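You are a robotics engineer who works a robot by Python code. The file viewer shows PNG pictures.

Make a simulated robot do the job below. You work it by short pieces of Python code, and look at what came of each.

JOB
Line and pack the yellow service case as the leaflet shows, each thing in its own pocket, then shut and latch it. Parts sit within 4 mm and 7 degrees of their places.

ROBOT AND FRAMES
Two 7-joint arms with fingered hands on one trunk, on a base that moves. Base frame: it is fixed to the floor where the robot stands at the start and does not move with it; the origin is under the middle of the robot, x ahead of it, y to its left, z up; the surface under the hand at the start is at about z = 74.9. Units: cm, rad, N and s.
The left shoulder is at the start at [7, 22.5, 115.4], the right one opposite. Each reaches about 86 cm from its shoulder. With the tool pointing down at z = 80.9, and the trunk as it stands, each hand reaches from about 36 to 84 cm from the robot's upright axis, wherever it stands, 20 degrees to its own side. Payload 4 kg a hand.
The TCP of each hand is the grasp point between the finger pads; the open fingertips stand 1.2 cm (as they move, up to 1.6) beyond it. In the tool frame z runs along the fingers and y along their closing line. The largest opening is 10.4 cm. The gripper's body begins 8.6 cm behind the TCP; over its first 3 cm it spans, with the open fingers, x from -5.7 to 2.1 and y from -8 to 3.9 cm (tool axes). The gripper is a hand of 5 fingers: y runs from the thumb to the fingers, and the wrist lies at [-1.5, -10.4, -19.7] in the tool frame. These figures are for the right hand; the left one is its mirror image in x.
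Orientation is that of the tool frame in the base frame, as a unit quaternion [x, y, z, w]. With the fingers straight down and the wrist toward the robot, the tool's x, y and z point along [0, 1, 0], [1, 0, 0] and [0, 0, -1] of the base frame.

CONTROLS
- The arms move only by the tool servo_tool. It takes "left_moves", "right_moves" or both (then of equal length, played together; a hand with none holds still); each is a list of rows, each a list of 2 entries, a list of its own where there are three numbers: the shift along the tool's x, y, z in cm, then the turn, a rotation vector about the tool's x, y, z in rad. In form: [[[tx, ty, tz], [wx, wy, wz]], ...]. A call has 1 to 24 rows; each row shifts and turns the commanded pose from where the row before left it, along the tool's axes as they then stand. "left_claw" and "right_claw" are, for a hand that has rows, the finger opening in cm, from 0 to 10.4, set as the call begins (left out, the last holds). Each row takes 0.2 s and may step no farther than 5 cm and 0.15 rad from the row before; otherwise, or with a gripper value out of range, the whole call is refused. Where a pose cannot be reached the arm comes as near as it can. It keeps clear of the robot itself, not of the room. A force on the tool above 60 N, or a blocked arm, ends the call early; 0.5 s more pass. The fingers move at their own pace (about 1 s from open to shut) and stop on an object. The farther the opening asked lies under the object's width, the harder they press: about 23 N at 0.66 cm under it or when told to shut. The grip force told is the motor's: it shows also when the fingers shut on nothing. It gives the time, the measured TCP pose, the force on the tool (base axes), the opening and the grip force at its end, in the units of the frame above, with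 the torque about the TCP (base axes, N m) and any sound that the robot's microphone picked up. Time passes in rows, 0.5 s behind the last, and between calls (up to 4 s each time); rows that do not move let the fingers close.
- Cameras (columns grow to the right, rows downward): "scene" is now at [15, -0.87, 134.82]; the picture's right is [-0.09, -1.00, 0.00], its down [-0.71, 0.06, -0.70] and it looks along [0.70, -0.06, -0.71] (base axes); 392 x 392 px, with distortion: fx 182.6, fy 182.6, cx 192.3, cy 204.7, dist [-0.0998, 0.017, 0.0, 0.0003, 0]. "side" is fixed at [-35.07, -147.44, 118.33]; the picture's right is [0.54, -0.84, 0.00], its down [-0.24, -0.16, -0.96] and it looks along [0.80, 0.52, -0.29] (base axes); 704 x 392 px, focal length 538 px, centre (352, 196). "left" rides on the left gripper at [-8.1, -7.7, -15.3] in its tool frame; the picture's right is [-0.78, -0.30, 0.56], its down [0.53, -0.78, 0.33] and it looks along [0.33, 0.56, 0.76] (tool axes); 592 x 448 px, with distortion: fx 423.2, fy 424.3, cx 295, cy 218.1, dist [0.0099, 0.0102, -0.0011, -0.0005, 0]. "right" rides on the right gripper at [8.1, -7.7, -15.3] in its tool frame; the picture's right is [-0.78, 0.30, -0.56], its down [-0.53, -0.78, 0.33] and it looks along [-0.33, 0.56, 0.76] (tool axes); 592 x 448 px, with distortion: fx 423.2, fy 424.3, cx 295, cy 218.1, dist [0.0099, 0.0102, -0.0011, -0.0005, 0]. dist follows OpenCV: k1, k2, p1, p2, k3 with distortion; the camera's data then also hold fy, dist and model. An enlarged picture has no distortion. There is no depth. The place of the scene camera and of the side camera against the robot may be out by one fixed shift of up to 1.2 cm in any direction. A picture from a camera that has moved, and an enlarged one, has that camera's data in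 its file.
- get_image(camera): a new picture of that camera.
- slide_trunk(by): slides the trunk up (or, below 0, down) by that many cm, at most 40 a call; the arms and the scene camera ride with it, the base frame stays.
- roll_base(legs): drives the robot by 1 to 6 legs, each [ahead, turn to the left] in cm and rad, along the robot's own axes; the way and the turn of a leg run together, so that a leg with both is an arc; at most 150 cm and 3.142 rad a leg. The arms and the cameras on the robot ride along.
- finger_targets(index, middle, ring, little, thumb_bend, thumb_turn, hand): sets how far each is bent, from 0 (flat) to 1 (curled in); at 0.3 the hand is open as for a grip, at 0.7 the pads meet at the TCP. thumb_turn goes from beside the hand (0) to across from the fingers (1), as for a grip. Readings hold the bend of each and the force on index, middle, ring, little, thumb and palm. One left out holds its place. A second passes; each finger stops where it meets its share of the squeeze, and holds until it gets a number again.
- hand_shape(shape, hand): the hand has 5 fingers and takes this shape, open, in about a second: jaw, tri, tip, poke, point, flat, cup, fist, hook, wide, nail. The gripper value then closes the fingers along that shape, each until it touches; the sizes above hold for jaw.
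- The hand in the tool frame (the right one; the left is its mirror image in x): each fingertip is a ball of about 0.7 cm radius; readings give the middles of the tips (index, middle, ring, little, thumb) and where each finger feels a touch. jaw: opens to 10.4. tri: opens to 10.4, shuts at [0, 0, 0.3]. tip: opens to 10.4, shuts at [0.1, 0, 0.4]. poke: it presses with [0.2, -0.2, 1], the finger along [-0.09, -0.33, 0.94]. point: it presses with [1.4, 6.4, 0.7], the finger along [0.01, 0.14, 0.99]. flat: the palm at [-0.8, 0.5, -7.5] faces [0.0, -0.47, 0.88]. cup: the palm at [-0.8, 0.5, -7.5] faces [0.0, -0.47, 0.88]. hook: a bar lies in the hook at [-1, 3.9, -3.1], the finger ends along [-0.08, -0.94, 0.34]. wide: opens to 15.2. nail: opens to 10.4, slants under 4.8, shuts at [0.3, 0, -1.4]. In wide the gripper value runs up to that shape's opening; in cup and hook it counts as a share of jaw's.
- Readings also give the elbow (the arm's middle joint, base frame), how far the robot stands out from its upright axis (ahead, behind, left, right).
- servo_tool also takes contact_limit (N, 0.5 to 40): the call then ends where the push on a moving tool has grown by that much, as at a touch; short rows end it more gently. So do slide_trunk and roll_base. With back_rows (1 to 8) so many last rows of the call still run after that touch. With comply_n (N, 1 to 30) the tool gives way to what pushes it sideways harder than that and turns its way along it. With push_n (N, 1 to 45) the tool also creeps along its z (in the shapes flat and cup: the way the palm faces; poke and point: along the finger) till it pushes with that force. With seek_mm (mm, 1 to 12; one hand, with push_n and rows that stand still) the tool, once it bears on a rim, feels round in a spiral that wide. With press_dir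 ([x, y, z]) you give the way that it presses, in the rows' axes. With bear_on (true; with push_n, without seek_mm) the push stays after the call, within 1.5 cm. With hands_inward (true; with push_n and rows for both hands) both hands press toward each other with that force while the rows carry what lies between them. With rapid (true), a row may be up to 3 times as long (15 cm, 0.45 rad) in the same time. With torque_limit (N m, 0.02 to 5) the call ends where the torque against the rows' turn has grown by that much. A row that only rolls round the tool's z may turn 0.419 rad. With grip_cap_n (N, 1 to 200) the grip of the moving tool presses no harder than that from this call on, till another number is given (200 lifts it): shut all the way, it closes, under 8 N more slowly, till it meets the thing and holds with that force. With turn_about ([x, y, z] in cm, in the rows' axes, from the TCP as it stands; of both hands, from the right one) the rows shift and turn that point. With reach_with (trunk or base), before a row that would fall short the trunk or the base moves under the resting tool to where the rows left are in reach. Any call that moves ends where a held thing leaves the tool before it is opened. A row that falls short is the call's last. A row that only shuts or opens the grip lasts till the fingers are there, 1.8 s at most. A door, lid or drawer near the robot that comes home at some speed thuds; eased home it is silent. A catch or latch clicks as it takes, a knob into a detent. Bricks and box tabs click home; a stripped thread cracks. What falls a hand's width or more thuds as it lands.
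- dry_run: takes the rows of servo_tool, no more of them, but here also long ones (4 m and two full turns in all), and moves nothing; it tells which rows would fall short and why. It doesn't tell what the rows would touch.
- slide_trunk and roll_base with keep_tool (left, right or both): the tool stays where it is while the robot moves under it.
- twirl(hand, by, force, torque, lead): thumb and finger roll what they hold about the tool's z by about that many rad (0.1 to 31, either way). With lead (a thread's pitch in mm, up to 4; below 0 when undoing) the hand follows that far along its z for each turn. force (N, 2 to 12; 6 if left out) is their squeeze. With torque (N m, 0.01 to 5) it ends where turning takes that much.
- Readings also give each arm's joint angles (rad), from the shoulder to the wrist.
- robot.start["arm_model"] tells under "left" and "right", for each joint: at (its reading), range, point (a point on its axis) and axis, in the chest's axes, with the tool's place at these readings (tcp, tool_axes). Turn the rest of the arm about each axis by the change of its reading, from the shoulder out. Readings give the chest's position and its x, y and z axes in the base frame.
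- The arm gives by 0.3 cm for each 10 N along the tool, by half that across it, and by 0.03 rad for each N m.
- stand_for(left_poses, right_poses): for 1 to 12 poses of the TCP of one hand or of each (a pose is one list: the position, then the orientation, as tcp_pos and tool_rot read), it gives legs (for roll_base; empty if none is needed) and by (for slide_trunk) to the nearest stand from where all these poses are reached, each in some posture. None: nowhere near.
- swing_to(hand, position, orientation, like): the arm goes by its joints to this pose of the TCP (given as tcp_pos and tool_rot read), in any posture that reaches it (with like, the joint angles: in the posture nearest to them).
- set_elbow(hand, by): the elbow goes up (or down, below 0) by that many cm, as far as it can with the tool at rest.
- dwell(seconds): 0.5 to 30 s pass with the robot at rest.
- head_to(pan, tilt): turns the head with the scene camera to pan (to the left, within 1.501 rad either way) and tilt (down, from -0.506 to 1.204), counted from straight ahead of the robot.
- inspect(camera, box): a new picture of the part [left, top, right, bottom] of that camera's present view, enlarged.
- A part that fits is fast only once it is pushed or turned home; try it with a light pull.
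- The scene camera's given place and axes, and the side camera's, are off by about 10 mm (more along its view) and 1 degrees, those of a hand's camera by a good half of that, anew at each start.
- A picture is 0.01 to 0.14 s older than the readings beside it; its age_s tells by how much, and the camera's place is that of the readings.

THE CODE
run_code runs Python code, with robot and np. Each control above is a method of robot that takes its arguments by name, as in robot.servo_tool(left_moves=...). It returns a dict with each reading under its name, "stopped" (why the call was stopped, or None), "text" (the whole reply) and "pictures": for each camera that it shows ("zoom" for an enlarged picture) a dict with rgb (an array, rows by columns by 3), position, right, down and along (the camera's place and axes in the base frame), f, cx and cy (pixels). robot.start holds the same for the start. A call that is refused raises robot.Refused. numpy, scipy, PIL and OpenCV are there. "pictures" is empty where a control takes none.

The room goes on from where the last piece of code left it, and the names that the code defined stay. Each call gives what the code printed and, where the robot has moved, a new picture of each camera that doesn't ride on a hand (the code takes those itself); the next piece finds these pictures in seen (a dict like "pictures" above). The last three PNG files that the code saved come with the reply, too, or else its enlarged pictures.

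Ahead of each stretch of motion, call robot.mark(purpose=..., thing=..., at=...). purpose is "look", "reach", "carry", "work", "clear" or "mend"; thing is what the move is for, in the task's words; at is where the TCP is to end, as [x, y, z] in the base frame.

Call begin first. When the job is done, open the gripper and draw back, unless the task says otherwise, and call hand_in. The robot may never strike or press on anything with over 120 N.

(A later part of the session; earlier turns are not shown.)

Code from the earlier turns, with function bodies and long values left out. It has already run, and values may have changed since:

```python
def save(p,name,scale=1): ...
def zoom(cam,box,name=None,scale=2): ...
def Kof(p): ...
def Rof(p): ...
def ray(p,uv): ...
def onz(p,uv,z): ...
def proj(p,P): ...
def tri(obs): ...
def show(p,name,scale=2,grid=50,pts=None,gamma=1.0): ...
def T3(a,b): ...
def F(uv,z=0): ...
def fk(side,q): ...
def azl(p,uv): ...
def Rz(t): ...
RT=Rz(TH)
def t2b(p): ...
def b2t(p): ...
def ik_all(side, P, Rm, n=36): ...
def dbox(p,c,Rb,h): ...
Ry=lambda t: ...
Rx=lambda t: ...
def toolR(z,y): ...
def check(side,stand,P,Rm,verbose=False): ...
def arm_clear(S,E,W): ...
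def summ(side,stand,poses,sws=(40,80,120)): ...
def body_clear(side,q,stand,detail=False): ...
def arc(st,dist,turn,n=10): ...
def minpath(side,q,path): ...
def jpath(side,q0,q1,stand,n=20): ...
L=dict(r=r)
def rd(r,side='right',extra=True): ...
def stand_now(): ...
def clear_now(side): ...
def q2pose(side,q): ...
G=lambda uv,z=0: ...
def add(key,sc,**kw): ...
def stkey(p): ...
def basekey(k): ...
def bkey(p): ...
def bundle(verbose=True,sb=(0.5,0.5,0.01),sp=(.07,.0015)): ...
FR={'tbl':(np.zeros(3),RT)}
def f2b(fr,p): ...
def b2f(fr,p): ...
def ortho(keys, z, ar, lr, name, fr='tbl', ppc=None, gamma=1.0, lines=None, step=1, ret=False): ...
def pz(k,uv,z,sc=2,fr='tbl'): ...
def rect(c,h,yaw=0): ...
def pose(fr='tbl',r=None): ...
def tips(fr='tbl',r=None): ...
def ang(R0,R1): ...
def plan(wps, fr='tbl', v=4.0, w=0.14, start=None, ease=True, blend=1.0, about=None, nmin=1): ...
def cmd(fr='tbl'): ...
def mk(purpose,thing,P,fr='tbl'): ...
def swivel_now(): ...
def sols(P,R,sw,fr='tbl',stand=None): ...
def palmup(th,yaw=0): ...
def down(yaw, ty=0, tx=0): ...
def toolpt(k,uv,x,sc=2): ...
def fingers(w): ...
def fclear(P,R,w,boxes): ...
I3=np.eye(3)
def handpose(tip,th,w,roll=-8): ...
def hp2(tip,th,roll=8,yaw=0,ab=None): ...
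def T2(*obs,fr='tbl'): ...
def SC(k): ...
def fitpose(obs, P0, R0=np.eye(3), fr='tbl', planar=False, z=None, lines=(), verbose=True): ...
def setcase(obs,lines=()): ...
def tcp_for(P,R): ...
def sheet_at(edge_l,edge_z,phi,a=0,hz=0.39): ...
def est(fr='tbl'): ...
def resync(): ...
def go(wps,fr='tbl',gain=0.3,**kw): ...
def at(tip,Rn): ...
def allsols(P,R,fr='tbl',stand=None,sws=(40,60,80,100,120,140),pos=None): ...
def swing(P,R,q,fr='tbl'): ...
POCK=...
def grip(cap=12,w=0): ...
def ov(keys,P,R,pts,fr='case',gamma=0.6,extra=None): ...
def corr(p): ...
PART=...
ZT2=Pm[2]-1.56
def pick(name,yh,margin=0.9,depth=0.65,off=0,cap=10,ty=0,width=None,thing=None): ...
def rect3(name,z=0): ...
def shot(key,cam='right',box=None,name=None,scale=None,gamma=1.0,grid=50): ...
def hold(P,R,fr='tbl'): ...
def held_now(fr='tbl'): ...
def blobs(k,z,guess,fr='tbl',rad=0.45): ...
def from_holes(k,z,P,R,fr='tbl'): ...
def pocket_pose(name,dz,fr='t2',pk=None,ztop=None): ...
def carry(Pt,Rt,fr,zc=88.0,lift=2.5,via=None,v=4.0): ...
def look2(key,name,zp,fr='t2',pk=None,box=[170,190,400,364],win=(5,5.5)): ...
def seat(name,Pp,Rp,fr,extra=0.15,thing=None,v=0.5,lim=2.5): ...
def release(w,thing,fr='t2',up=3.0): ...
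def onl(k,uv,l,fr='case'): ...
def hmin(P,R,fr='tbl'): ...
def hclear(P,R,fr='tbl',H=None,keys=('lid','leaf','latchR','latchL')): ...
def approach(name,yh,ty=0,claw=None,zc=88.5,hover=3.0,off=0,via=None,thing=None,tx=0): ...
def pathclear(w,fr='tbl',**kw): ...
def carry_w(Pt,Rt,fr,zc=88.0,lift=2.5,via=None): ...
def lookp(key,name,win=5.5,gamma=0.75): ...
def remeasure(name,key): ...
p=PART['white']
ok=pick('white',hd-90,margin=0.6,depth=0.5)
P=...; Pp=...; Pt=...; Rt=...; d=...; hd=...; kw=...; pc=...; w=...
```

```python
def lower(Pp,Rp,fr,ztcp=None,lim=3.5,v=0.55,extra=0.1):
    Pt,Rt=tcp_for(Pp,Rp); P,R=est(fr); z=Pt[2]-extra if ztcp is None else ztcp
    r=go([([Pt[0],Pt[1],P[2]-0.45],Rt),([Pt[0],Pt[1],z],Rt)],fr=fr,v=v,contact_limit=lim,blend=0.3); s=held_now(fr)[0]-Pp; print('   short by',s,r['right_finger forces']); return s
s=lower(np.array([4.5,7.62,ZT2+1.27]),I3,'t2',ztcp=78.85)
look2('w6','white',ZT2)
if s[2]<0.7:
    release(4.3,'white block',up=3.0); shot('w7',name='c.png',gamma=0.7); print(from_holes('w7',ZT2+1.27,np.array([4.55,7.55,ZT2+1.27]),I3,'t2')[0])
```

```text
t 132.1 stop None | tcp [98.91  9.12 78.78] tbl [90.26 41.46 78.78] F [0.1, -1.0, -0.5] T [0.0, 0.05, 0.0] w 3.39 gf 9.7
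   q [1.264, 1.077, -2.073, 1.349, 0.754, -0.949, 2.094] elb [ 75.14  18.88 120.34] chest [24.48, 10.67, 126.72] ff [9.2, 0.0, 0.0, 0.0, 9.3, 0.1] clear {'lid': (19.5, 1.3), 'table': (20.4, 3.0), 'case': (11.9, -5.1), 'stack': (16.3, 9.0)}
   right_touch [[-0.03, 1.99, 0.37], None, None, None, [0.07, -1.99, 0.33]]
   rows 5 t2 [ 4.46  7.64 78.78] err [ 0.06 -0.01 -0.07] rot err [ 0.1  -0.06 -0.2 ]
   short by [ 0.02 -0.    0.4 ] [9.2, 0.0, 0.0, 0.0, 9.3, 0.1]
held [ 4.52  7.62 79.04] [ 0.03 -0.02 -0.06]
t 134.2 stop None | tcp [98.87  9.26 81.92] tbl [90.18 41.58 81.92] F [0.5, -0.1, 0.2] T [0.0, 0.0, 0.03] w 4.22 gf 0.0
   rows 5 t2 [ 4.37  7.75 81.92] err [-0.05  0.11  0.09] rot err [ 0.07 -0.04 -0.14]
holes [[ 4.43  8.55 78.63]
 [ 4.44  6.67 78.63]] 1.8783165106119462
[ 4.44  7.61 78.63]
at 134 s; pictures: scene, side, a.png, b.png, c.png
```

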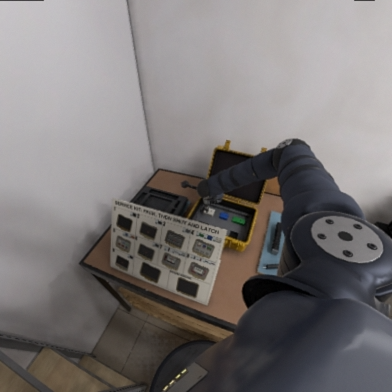

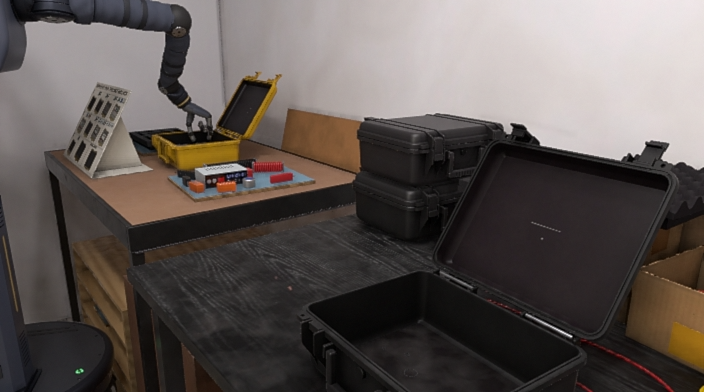

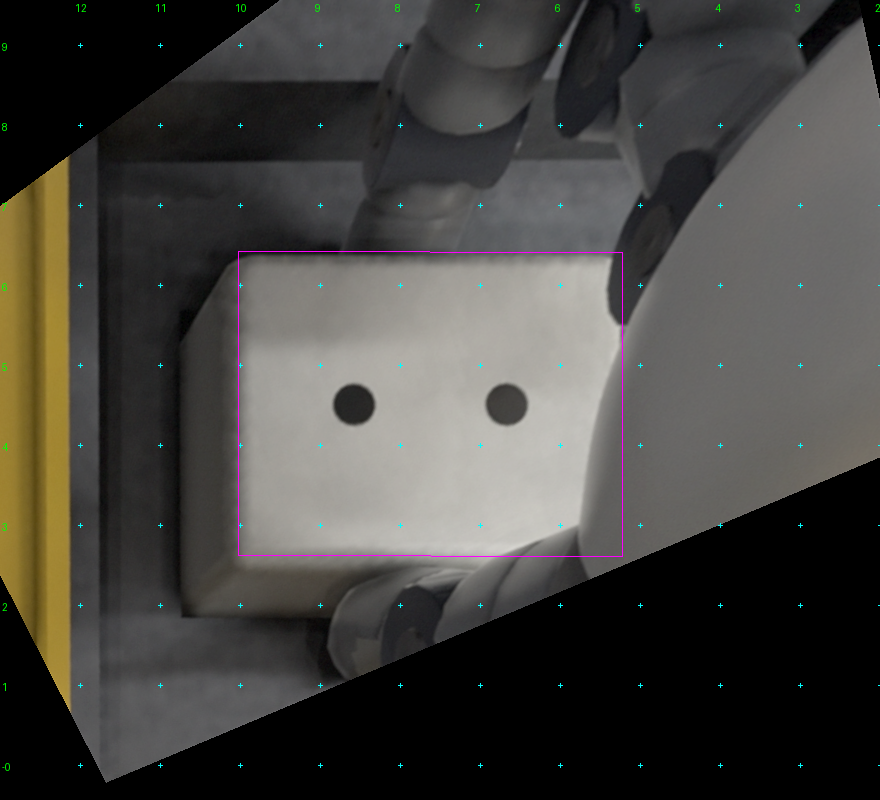

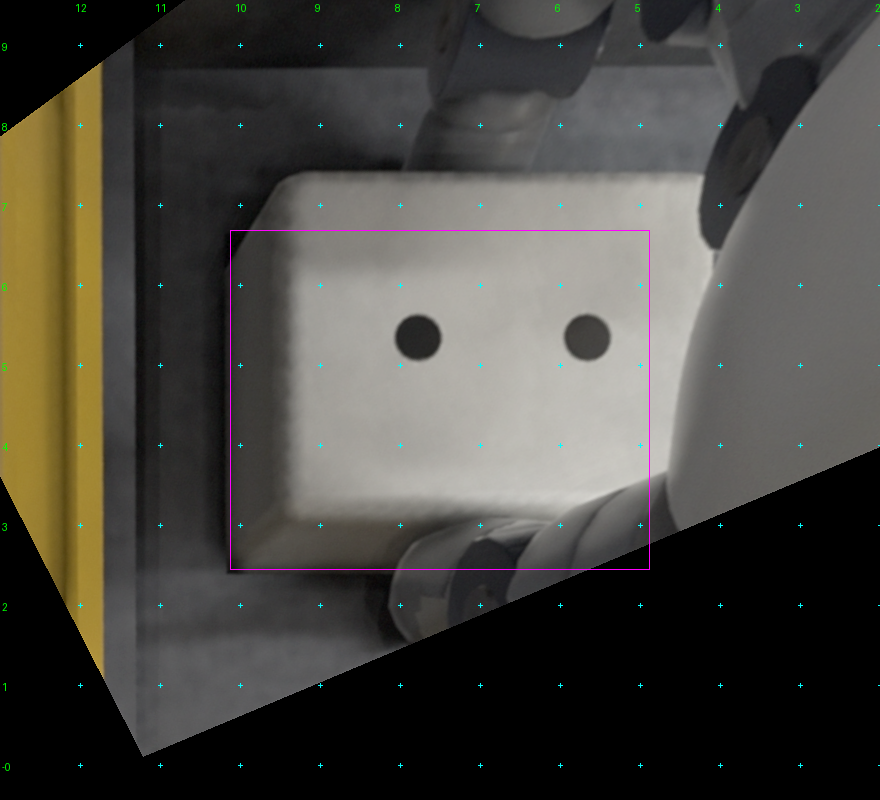

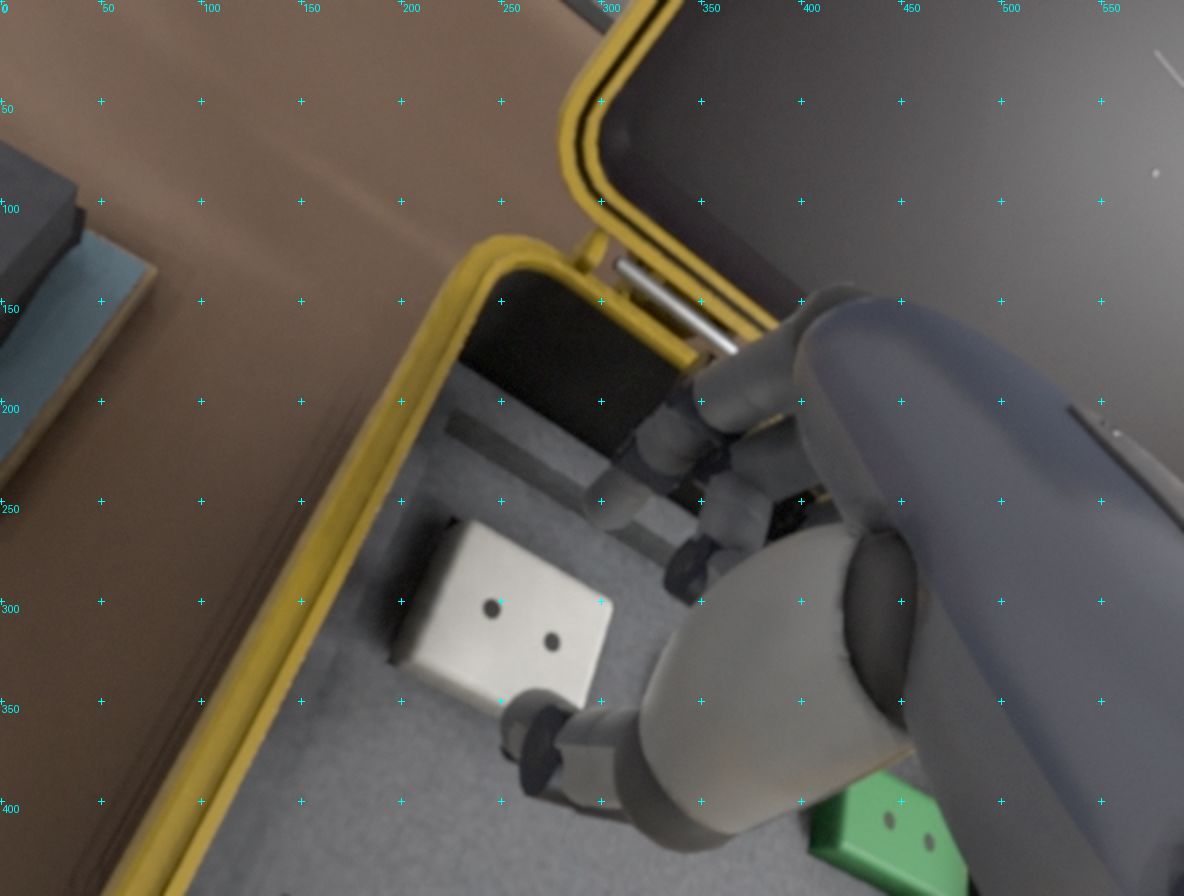

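```python
p=PART['o1']; w=approach('o1',p['hd']-90,0,via=(84,15),hover=4.5,thing='orange block'); kw=dict(v=[2.5,4.2,4.2,2.5],blend=0.8); pc=pathclear(w,**kw); print(pc)
allsols(w[-1][0],w[-1][1],pos=False)
for nm in ('o1','o2','round'):
    P=np.array([*POCK[nm][:2],78.8]); print(hmin(P,down(0),'t2')); allsols(P,down(0),'t2',pos=False,sws=(100,120,140))
if min(v[0] for v in pc[1].values())>0.3:
    go(w,claw=3.0,**kw); lookp('o1a','o1'); shot('o1s','scene',box=[175,165,270,260],name='c.png',gamma=0.7)
```

```text
(18, {'lid': (1.5, 1), 'leaf': (11.2, 7), 'latchR': (19.2, 5), 'latchL': (17.9, 5)})
[ 75.1  -12.28  83.03] d=44.6
     40 18.9 [-0.53  0.23  1.27  1.73 -0.07 -1.88  1.71]
     60 24.0 [-0.78  0.33  1.1   1.73  0.24 -1.86  1.99]
     80 24.4 [-1.02  0.46  0.95  1.73  0.52 -1.76  2.25]
     100 24.4 [ 1.89  2.52 -2.3   1.73  0.76 -1.6   2.47]
     120 24.4 [ 1.65  2.34 -2.38  1.73  0.96 -1.39  2.65]
     140 24.4 [ 1.36  2.15 -2.39  1.73  1.14 -1.15  2.79]
{'lid': (9.4, 5), 'leaf': (9.1, 7), 'latchR': (30.8, 5), 'latchL': (28.2, 5)}
[-3.91  7.49 78.8 ] d=47.5
     100 3.6 [ 0.74  1.11 -1.37  1.6   0.5  -1.28  2.07]
     120 3.7 [ 1.26  1.07 -2.09  1.6   0.65 -1.14  2.3 ]
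{'lid': (9.4, 5), 'leaf': (8.7, 7), 'latchR': (28.6, 5), 'latchL': (29.4, 5)}
[-3.91  0.02 78.8 ] d=43.6
     100 3.0 [ 0.23  1.23 -0.89  1.77  0.38 -1.27  2.04]
     120 3.3 [ 1.07  1.27 -1.93  1.77  0.49 -1.15  2.31]
{'lid': (9.3, 5), 'leaf': (8.6, 7), 'latchR': (28.1, 5), 'latchL': (32.1, 5)}
[-3.91 -7.47 78.8 ] d=40.8
     100 3.6 [-0.49  1.19 -0.2   1.89  0.26 -1.21  1.95]
     120 3.6 [ 0.1   1.42 -0.99  1.89  0.33 -1.13  2.25]
t 138.1 stop None | tcp [ 67.08 -36.58  83.2 ] tbl [ 75.42 -12.22  83.2 ] F [0.7, 0.0, 0.3] T [0.02, 0.03, 0.01] w 2.97 gf 0.1
   q [1.504, 2.238, -2.395, 1.723, 1.061, -1.258, 2.717] elb [ 59.87 -12.49 126.58] chest [24.52, 10.69, 126.84] ff [0.0, 0.1, 0.1, 0.0, 0.0, 0.0] clear {'table': (24.4, 6.9)}
   rows 18 tbl [ 75.42 -12.22  83.2 ] err [0.32 0.06 0.17] rot err [0.23 0.01 0.41]
at 138 s; pictures: scene, side, a.png, b.png, c.png
```

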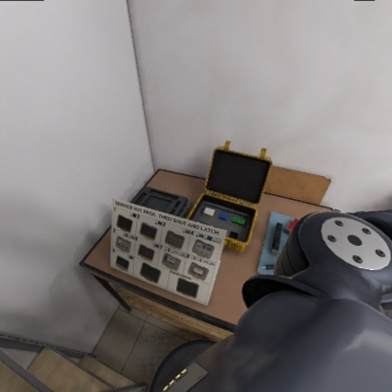

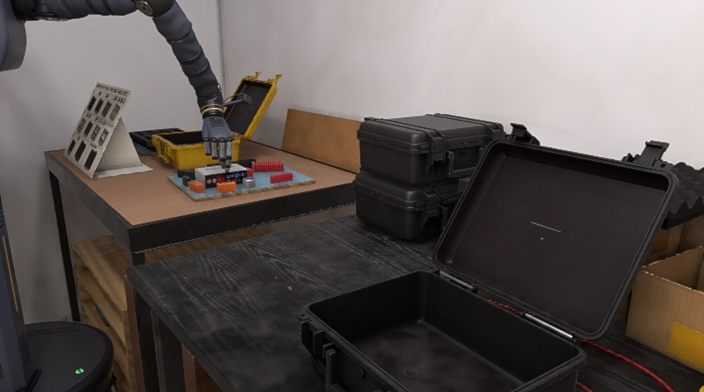

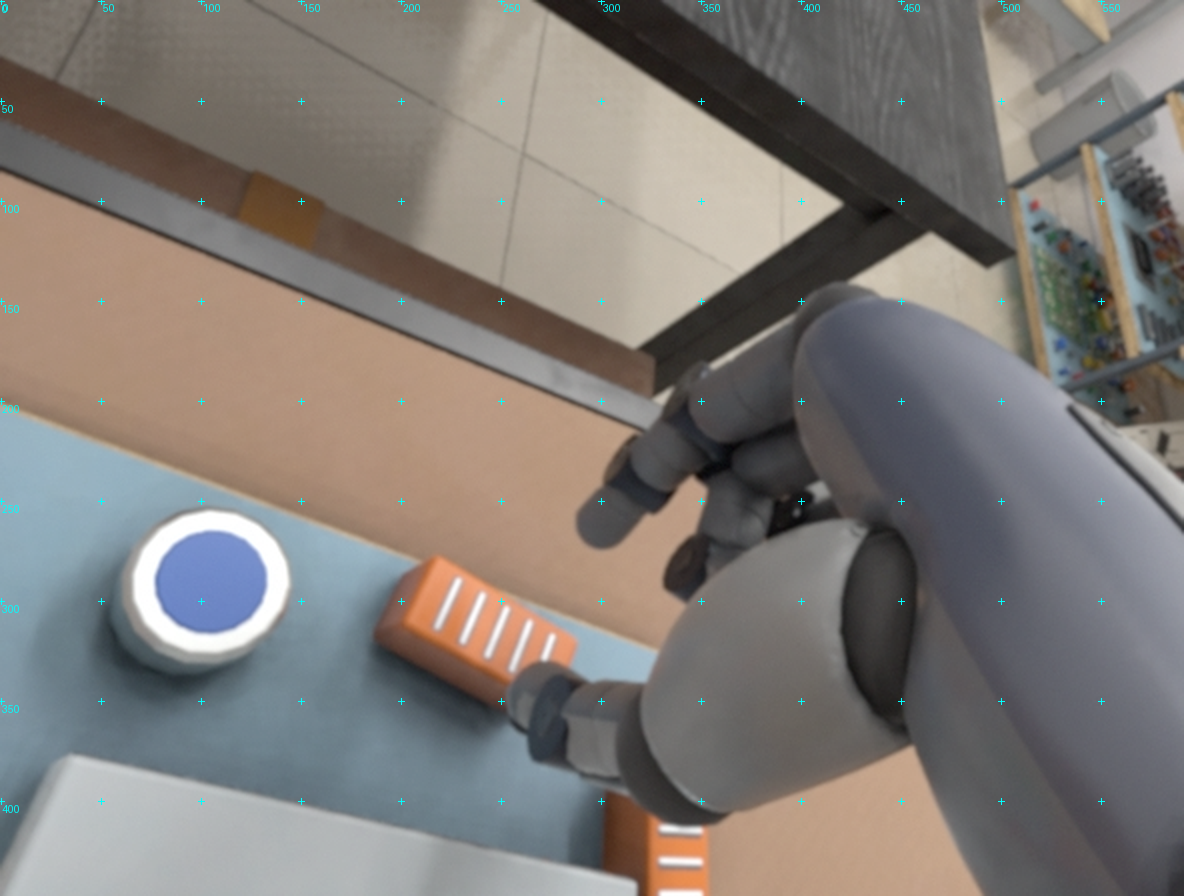

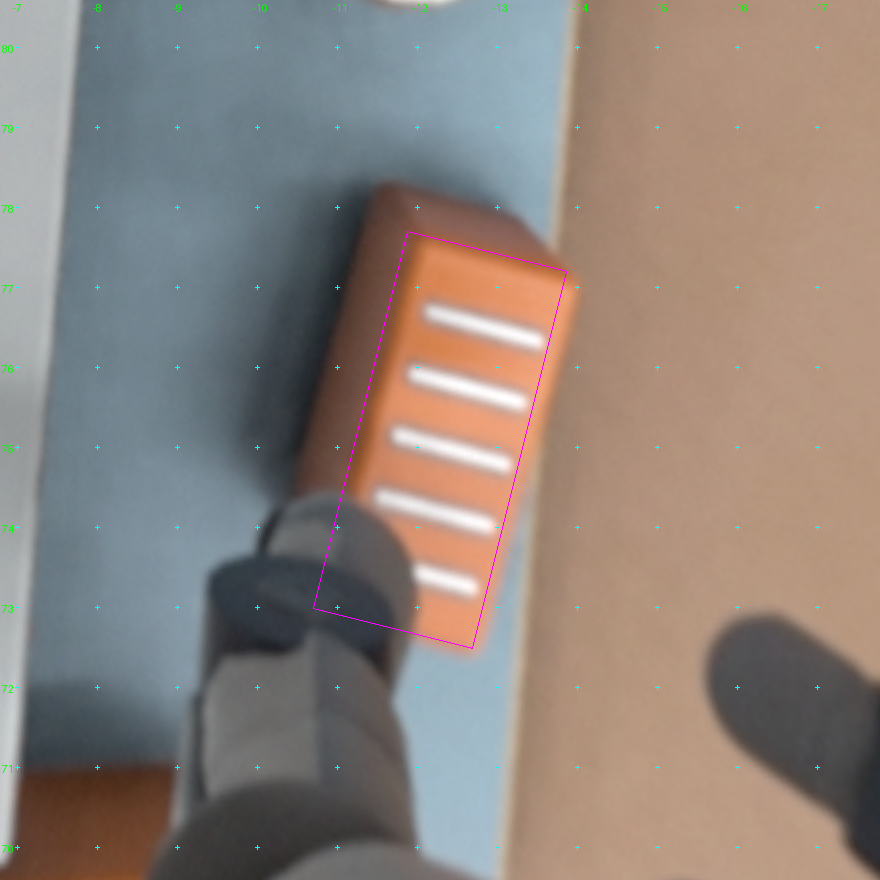

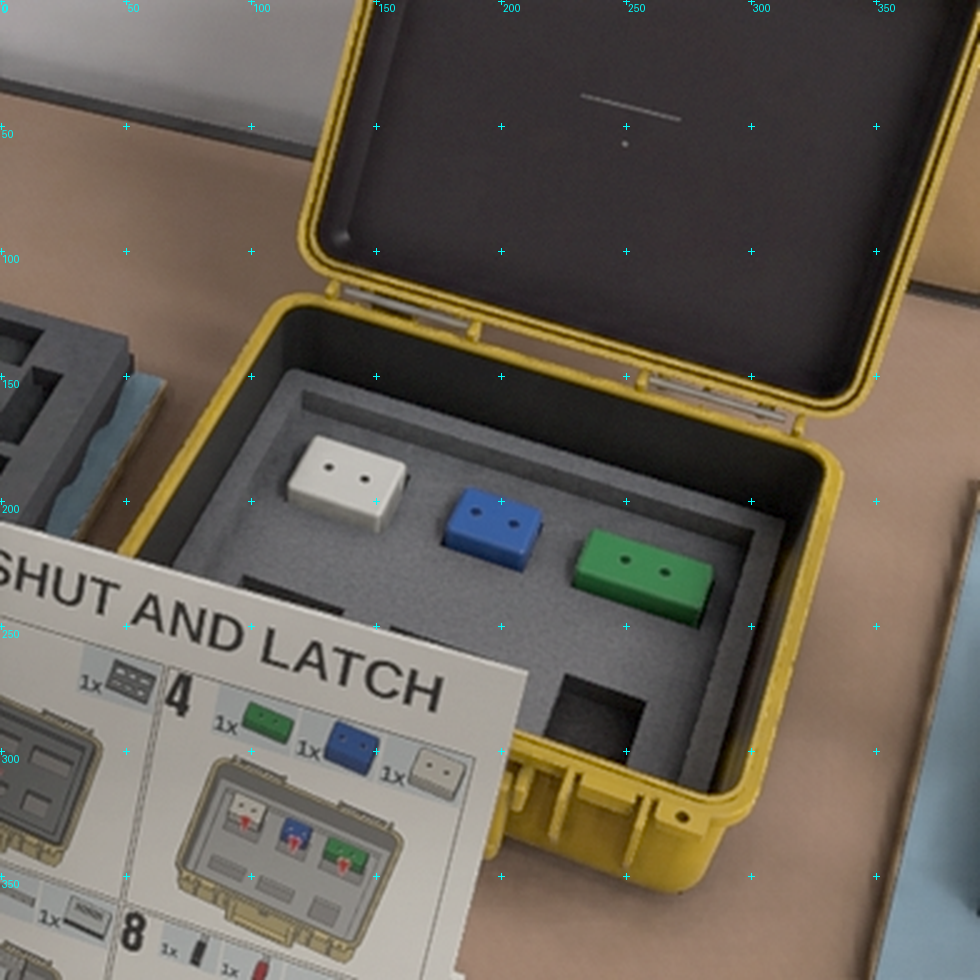

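```python
def still(key,ref,name,thr=6):
    p=PART[name]; shot(key); ar=(p['c'][0]-3,p['c'][0]+3); lr=(p['c'][1]-3,p['c'][1]+3)
    a=ortho(key,p['top'],ar,lr,None,ppc=20,ret=True)[0].astype(np.float32).mean(2); b=ortho(ref,p['top'],ar,lr,None,ppc=20,ret=True)[0].astype(np.float32).mean(2)
    c=np.corrcoef(a.ravel(),b.ravel())[0,1]; print('still?',round(c,3)); return c>0.97
p=PART['o1']; p['c']=(74.98,-12.42); p['hd']=-14.7
assert still('o1b','o1a','o1')
ok=pick('o1',p['hd']-90,margin=0.9,depth=0.5,thing='orange block')
if ok:
    shot('o1c'); ortho('o1c',p['top'],(p['c'][0]-4,p['c'][0]+4),(p['c'][1]-4,p['c'][1]+4),'c.png',ppc=80,gamma=0.7,lines=[rect(p['c'],np.array([p['L'],p['W']])/2,p['hd'])])
    Pp,Rp=pocket_pose('o1',2.2,ztop=ZT2+1.05); Pt,Rt=tcp_for(Pp+[-0.03,0.08,0],Rp)
    w=carry_w(Pt,Rt,'t2',lift=5,via=(82,15)); kw=dict(v=[1.5,4.2,4.2,2.5],blend=0.8); pc=pathclear(w,**kw); print(pc)
    if min(v[0] for v in pc[1].values())>0.3 and abs(L['r']['right_gripper_width']-1.95)<0.4:
        mk('carry','orange block',Pt-[0,0,2],'t2'); go(w,**kw); look2('o1d','o1',ZT2)
```

```text
still? 1.0
t 140.7 stop None | tcp [ 66.44 -36.78  78.18] tbl [ 74.88 -12.62  78.18] F [0.2, -0.2, 0.1] T [0.0, -0.02, 0.0] w 2.97 gf 0.1
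   rows 7 tbl [ 74.88 -12.62  78.18] err [-0.1  -0.2   0.15] rot err [-0.33 -0.24  0.13]
t 142.0 stop None | tcp [ 66.45 -36.77  78.17] tbl [ 74.89 -12.61  78.17] F [0.1, 0.1, 0.4] T [0.01, -0.01, 0.02] w 2.01 gf 10.1
   q [1.766, 2.29, -2.553, 1.613, 0.937, -1.311, 2.691] elb [ 58.45 -13.09 120.6 ] chest [24.4, 10.72, 126.33] ff [8.7, 0.0, 0.1, 0.1, 8.7, 0.1] clear {'table': (19.3, 2.0)}
   right_touch [[0.02, 1.38, 0.39], None, None, None, [-0.01, -0.95, 0.27]]
   tips [[0.09, 1.67, 0.38], [-0.92, -0.34, -5.15], [-2.51, -0.67, -5.88], [-3.61, -0.76, -6.5], [0.0, -1.39, 0.23]]
(21, {'lid': (9.5, 1), 'leaf': (6.6, 7), 'latchR': (22.3, 6), 'latchL': (24.5, 5)})
t 146.6 stop None | tcp [91.21 12.37 80.43] tbl [81.92 41.96 80.43] F [-1.5, 0.1, 0.4] T [-0.03, 0.02, 0.02] w 2.02 gf 9.9
   q [1.316, 1.094, -2.105, 1.648, 0.674, -1.161, 2.278] elb [ 75.27  18.68 121.52] chest [24.42, 10.67, 126.77] ff [8.2, 0.1, 0.1, 0.0, 8.2, 0.0] clear {'leaf': (3.5, 8.1), 'lid': (27.2, 9.6), 'table': (22.0, 4.5), 'case': (13.6, -4.0), 'stack': (17.5, 9.2)}
   right_touch [[-0.05, 1.21, 0.27], None, None, None, [0.06, -0.97, 0.24]]
   rows 21 tbl [81.92 41.96 80.43] err [-0.02  0.05 -0.06] rot err [ 0.05  0.27 -0.2 ]
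held [-3.95  7.58 80.6 ] [ 0.01  0.08 -0.06]
at 147 s; pictures: scene, side, c.png, a.png, b.png
```

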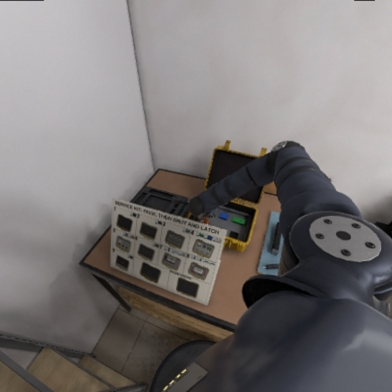

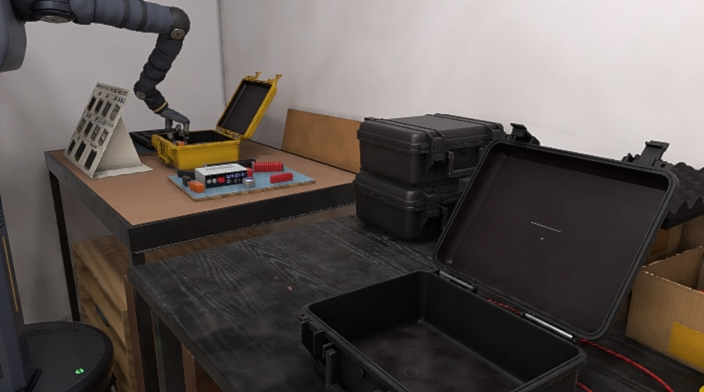

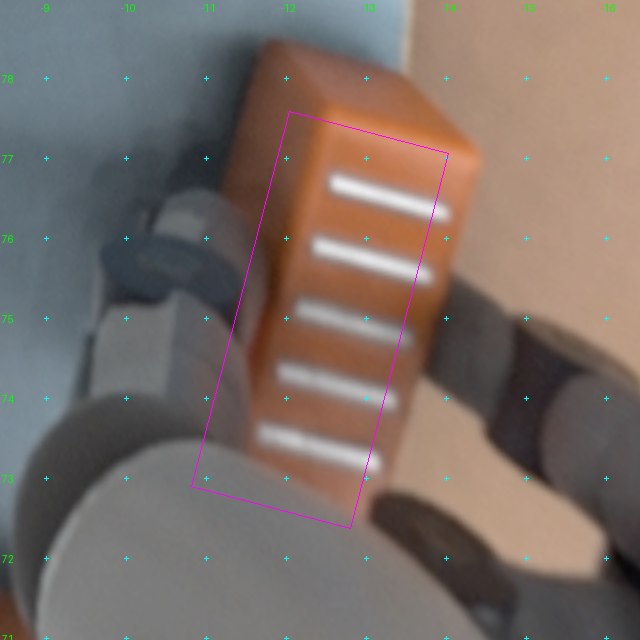

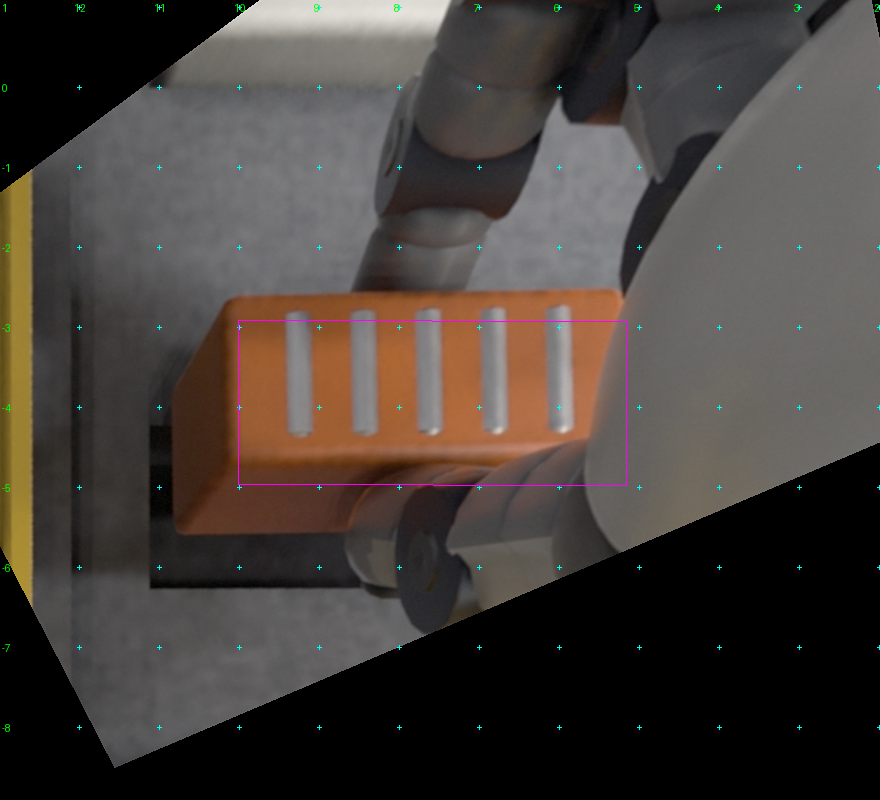

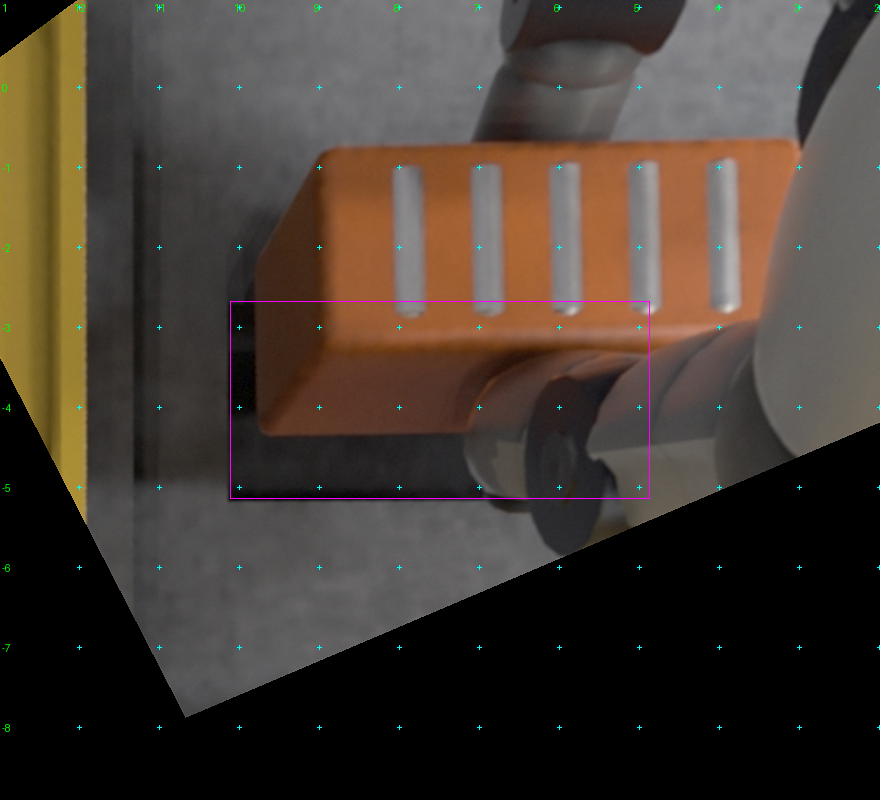

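```python
P,R=held_now('t2'); hold(np.array([-3.62,7.64,P[2]]),Rz(np.radians(1.1)),'t2')
s=lower(np.array([-3.93,7.52,ZT2+1.05]),I3,'t2',ztcp=78.75)
look2('o1e','o1',ZT2)
if s[2]<0.75:
    release(2.9,'orange block',up=3.0); shot('o1f'); p=POCK['o1']; ortho('o1f',ZT2+1.05,(p[0]-4,p[0]+4),(p[1]-5,p[1]+5),'c.png','t2',ppc=80,gamma=0.7,lines=[rect(p,np.array([2.05,4.85])/2)])
```

```text
t 147.9 stop None | tcp [90.89 12.49 78.71] tbl [81.58 41.97 78.71] F [-0.5, -0.6, 2.8] T [-0.04, -0.09, -0.02] w 2.02 gf 10.1
   q [1.269, 1.058, -2.098, 1.604, 0.663, -1.147, 2.318] elb [ 75.29  19.71 120.64] chest [24.37, 10.63, 126.78] ff [11.3, 0.1, 0.0, 0.0, 8.2, 0.0] clear {'leaf': (3.4, 8.8), 'lid': (26.6, 9.7), 'table': (20.2, 2.8), 'case': (11.9, -4.9), 'stack': (16.1, 8.6)}
   right_touch [[0.05, 1.32, 0.59], None, None, None, [-0.15, -0.87, 0.29]]
   rows 5 t2 [-4.24  7.59 78.71] err [-0.05  0.13 -0.04] rot err [0.12 0.13 0.39]
   short by [ 0.   -0.    0.46] [11.3, 0.1, 0.0, 0.0, 8.2, 0.0]
held [-3.93  7.52 78.88] [ 0. -0.  0.]
t 150.0 stop None | tcp [90.91 12.47 81.58] tbl [81.61 41.96 81.58] F [0.4, -0.4, 0.3] T [0.01, -0.04, 0.0] w 2.67 gf 0.0
   rows 5 t2 [-4.21  7.58 81.58] err [-0.02  0.12 -0.17] rot err [-0.07  0.25  0.39]
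at 150 s; pictures: scene, side, a.png, b.png, c.png
```

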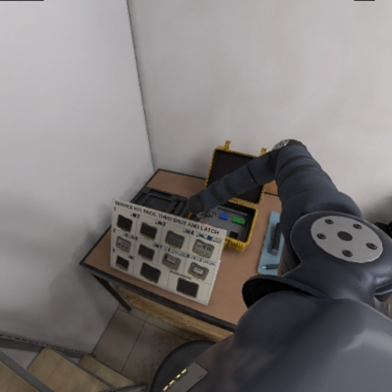

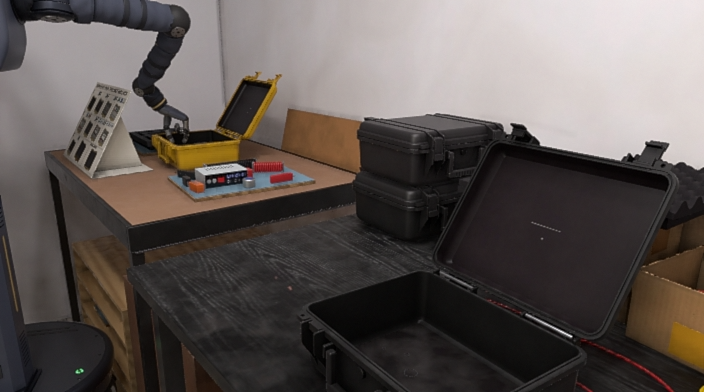

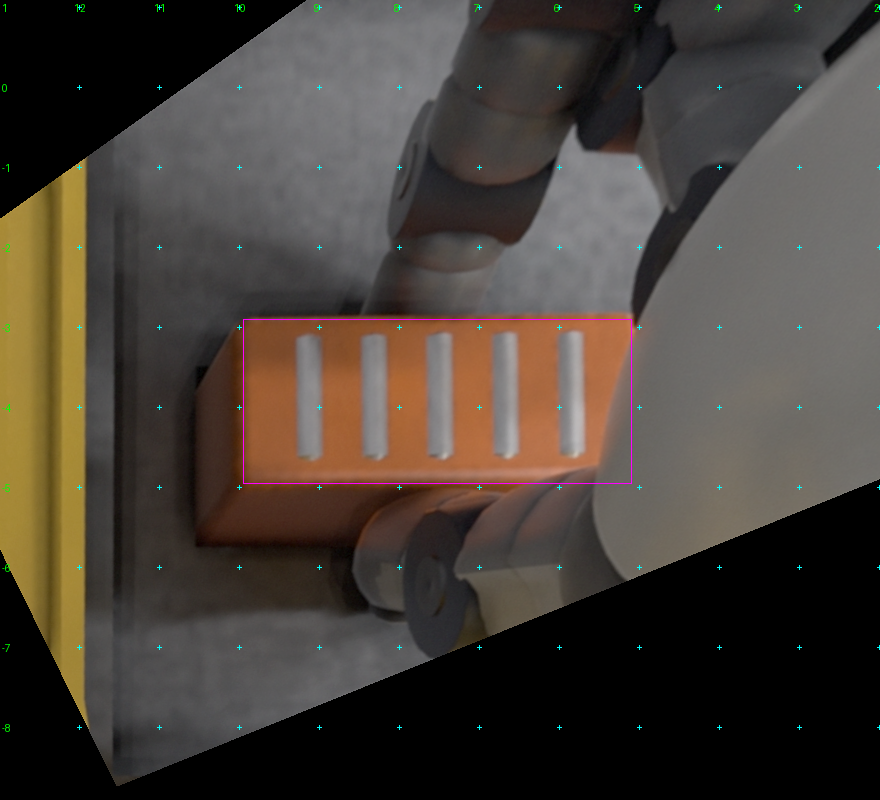

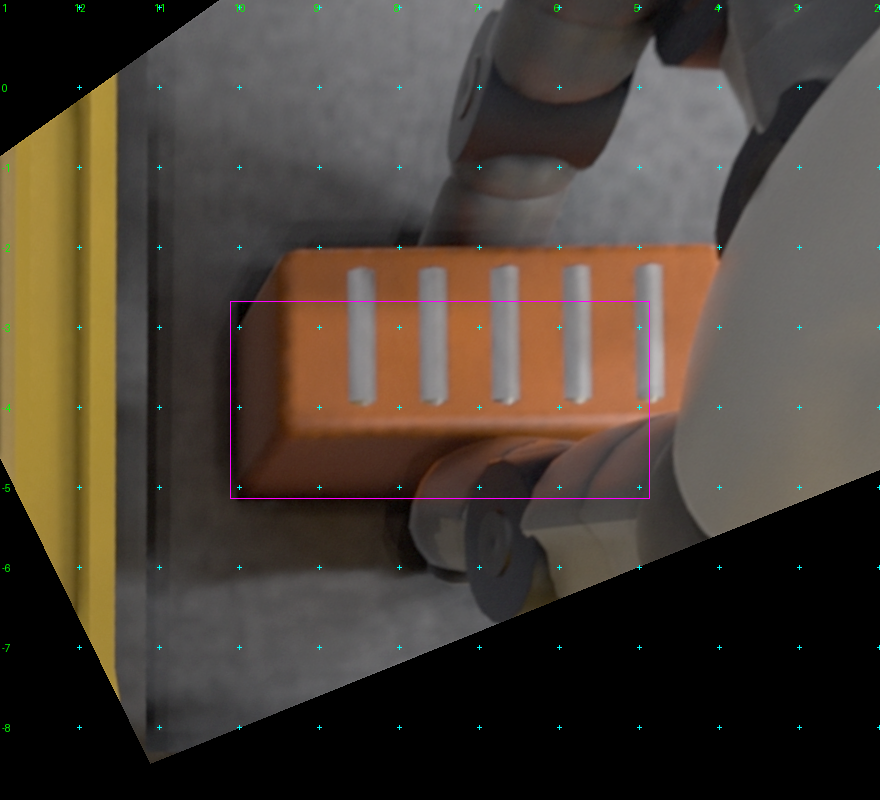

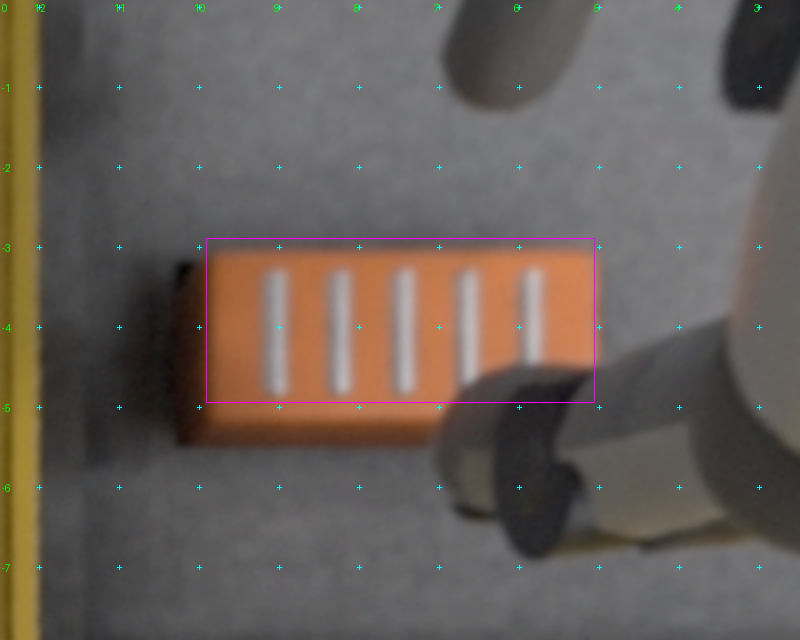

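```python
p=PART['o2']; w=approach('o2',p['hd']-90,0,via=(79,14),hover=4.5,off=-0.85,thing='orange block'); w[0]=(w[0][0]+[1.5,0,0],w[0][1]); kw=dict(v=[2.5,4.2,4.2,2.5],blend=0.8); pc=pathclear(w,**kw); print(pc)
allsols(w[-1][0],w[-1][1],pos=False); allsols(w[1][0],w[1][1],pos=False); allsols(w[0][0],w[0][1],pos=False)
if min(v[0] for v in pc[1].values())>0.3:
    go(w,claw=3.0,**kw); lookp('o2a','o2'); ortho('o2a',80,(66,78),(-12,0),'c.png',ppc=70)
```

```text
Traceback (most recent call last):
  File "code101", line 1, in <module>
    p=PART['o2']; w=approach('o2',p['hd']-90,0,via=(79,14),hover=4.5,off=-0.85,thing='orange block'); w[0]=(w[0][0]+[1.5,0,0],w[0][1]); kw=dict(v=[2.5,4.2,4.2,2.5],blend=0.8); pc=pathclear(w,**kw); print(pc)
                                                                                                                                                                                   ~~~~~~~~~^^^^^^^^
  File "code84", line 10, in pathclear
    rows,ps=plan(w,fr,start=est(fr),**kw); c=[hmin(P,R,fr) for P,R in ps]
            ~~~~^^^^^^^^^^^^^^^^^^^^^^^^^
  File "code32", line 16, in plan
    Qs=[P+R@ab for P,R in zip(Ps,Rs)]
        ~^~~~~
ValueError: operands could not be broadcast together with shapes (6,) (3,)
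at 150 s; pictures: none, as the robot has not moved
```

```python
p=PART['o2']; w=approach('o2',p['hd']-90,0,via=(79,14),hover=4.5,off=-0.85,thing='orange block'); w[0]=(np.array(w[0][0])+[1.5,0,0],w[0][1]); kw=dict(v=[2.5,4.2,4.2,2.5],blend=0.8); pc=pathclear(w,**kw); print(pc)
def armclear(w,fr='tbl',sws=(100,120,140),step=2,**kw):
    rows,ps=plan(w,fr,start=est(fr),**kw); out=[]
    for P,R in ps[::step]+[ps[-1]]:
        Pt=b2t(f2b(fr,P));Rt=RT.T@FR[fr][1]@R; d,res=check('right',stand_now(),Pt,Rt)
        out.append((np.round(P,0).tolist(),{s:(c,round(float(q[6]),2)) for s,c,q,mg in res if s in sws and q[5]<0}))
    for o in out: print('  ',o)
armclear(w,**kw)
```

```text
(17, {'lid': (9.8, 1), 'leaf': (5.6, 7), 'latchR': (24.4, 5), 'latchL': (24.3, 5)})
   ([82.0, 42.0, 82.0], {100: (3.2, 2.08), 120: (3.2, 2.3)})
   ([82.0, 42.0, 85.0], {100: (4.6, 2.05), 120: (4.6, 2.27)})
   ([82.0, 37.0, 88.0], {100: (5.7, 2.01), 120: (5.7, 2.26), 140: (5.7, 2.5)})
   ([81.0, 29.0, 88.0], {100: (5.4, 1.92), 120: (5.4, 2.21), 140: (5.4, 2.5)})
   ([80.0, 21.0, 88.0], {100: (9.2, 1.74), 120: (9.2, 2.07), 140: (9.2, 2.41)})
   ([78.0, 12.0, 88.0], {100: (15.8, 1.49), 120: (15.8, 1.86), 140: (15.8, 2.26)})
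   ([75.0, 5.0, 87.0], {140: (22.5, 2.1)})
   ([71.0, -3.0, 86.0], {})
   ([69.0, -8.0, 84.0], {})
   ([69.0, -8.0, 83.0], {})
at 150 s; pictures: none, as the robot has not moved
```

```python
P=np.array([68.52,-8.15,78.1])
allsols(P,down(2),sws=(20,40,60,80,100,120,140,160))
for ty in (-20,-10,10,20):
    print('ty',ty,down(2,ty)[:,2]); allsols(P,down(2,ty),sws=(80,100,120,140,160))
print('y=92'); allsols(np.array([68.55,-7.3,78.1]),down(92),sws=(80,100,120,140,160)); print('y=-88'); allsols(np.array([68.55,-7.3,78.1]),down(-88),sws=(80,100,120,140,160))
print([ (j['range']) for j in robot.start['arm_model']['right']['joints']] if 'joints' in robot.start['arm_model']['right'] else robot.start['arm_model']['right'])
```

```text
[68.52 -8.15 78.1 ] d=41.7
     20 16.4 [-0.19 -0.2   1.95  1.85  0.71 -1.27 -0.82]
     20 16.4 [-0.19 -0.2   1.95  1.85 -2.43  1.27  2.32]
     40 18.7 [-0.46 -0.27  1.66  1.85  0.82 -1.07 -0.6 ]
     40 18.7 [-0.46 -0.27  1.66  1.85 -2.32  1.07  2.55]
     60 19.4 [-0.74 -0.25  1.37  1.85  0.89 -0.85 -0.37]
     60 19.4 [-0.74 -0.25  1.37  1.85 -2.25  0.85  2.77]
     80 19.4 [-1.   -0.16  1.09  1.85  0.9  -0.63 -0.1 ]
ty -20 [ 0.01 -0.34 -0.94]
[68.52 -8.15 78.1 ] d=38.3
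     80 18.7 [-0.99 -0.15  0.93  1.99  0.12 -0.72  0.38]
ty -10 [ 0.01 -0.17 -0.98]
[68.52 -8.15 78.1 ] d=39.6
     80 19.4 [-1.   -0.16  1.02  1.94  0.5  -0.65  0.16]
ty 10 [-0.01  0.17 -0.98]
[68.52 -8.15 78.1 ] d=44.3
     80 18.9 [-0.99 -0.14  1.15  1.74  1.27 -0.67 -0.35]
     80 18.9 [-0.99 -0.14  1.15  1.74 -1.87  0.67  2.79]
ty 20 [-0.01  0.34 -0.94]
[68.52 -8.15 78.1 ] d=47.2
     80 17.7 [-0.98 -0.1   1.19  1.61  1.59 -0.75 -0.55]
     80 17.7 [-0.98 -0.1   1.19  1.61 -1.55  0.75  2.6 ]
y=92
[68.55 -7.3  78.1 ] d=52.1
     80 19.4 [-0.99  0.26  1.13  1.37  1.69 -1.4  -1.91]
     80 19.4 [-0.99  0.26  1.13  1.37 -1.45  1.4   1.23]
y=-88
[68.55 -7.3  78.1 ] d=39.6
     80 19.4 [-0.99  0.24  0.75  1.94  0.23 -1.63  2.17]
{'at': [0.86917, 1.09589, -0.59446, 2.315, -2.13454, 1.65056, -2.22529], 'range': [[-1.15192, 2.96706], [-0.40143, 2.56563], [-2.56563, 2.56563], [0.03491, 2.51327], [-2.86234, 2.86234], [-2.00713, 2.00713], [-3.00197, 3.00197]], 'point': [[6.98, -15.49, 0.01], [6.98, -22.49, 0.01], [10.44, -31.3, -2.91], [20.34, -51.33, -9.1], [26.42, -44.45, -4.86], [35.63, -27.78, 4.18], [38.94, -27.78, -0.21]], 'axis': [[0.0, -1.0, 0.0001], [-0.6453, 0.0, -0.7639], [0.3493, -0.8894, -0.295], [-0.2014, -0.3787, 0.9033], [0.4366, 0.7908, 0.4289], [-0.6335, 0.6087, -0.4776], [0.6019, -0.0001, -0.7985]], 'slides': [False, False, False, False, False, False, False], 'tcp': [46.07, -26.28, -15.54], 'tool_axes': [[0.0001, 1.0, -0.0001], [1.0, -0.0001, 0.0001], [0.0001, -0.0001, -1.0]]}
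at 150 s; pictures: none, as the robot has not moved
```

```python
def dry(w,fr='tbl',**kw):
    rows,ps=plan(w,fr,start=est(fr),**kw); r=robot.dry_run(right_moves=rows[:24]); print(len(rows),r['text'][:900]); return r
w2=w+[(P,down(2))]
r=dry(w2,v=[2.5,4.2,4.2,2.5,2.5],blend=0.8); print({k:v for k,v in r.items() if k!='text'})
for nm in ('o2','round'):
    allsols(np.array([*POCK[nm][:2],78.8]),down(0),'t2',pos=False,sws=(40,60,80,100))
```

```text
19 every row is in reach
right fingertips at the last pose, as now bent (base frame): [[63.9, -31.1, 77.7], [61.2, -31.1, 83.1], [60.5, -32.6, 83.8], [60.0, -33.6, 84.4], [59.8, -29.8, 77.8]]
{'stopped': None, 'every row is in reach': '', 'right fingertips at the last pose, as now bent (base frame)': [[63.9, -31.1, 77.7], [61.2, -31.1, 83.1], [60.5, -32.6, 83.8], [60.0, -33.6, 84.4], [59.8, -29.8, 77.8]], 'pictures': {}}
[-3.91  0.02 78.8 ] d=43.6
     40 0.5 [-0.19  0.49  0.17  1.77 -0.09 -1.39  1.21]
     60 1.4 [-0.21  0.75 -0.05  1.77  0.08 -1.39  1.49]
     80 2.3 [-0.13  1.01 -0.34  1.77  0.23 -1.35  1.77]
     100 3.0 [ 0.22  1.23 -0.89  1.77  0.37 -1.27  2.04]
[-3.91 -7.47 78.8 ] d=40.8
     40 3.4 [-0.38  0.38  0.4   1.89 -0.07 -1.3   1.05]
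     60 3.6 [-0.48  0.64  0.23  1.89  0.05 -1.3   1.35]
     80 3.6 [-0.53  0.91  0.05  1.89  0.15 -1.27  1.65]
     100 3.6 [-0.49  1.19 -0.2   1.89  0.25 -1.21  1.95]
at 150 s; pictures: scene, side
```

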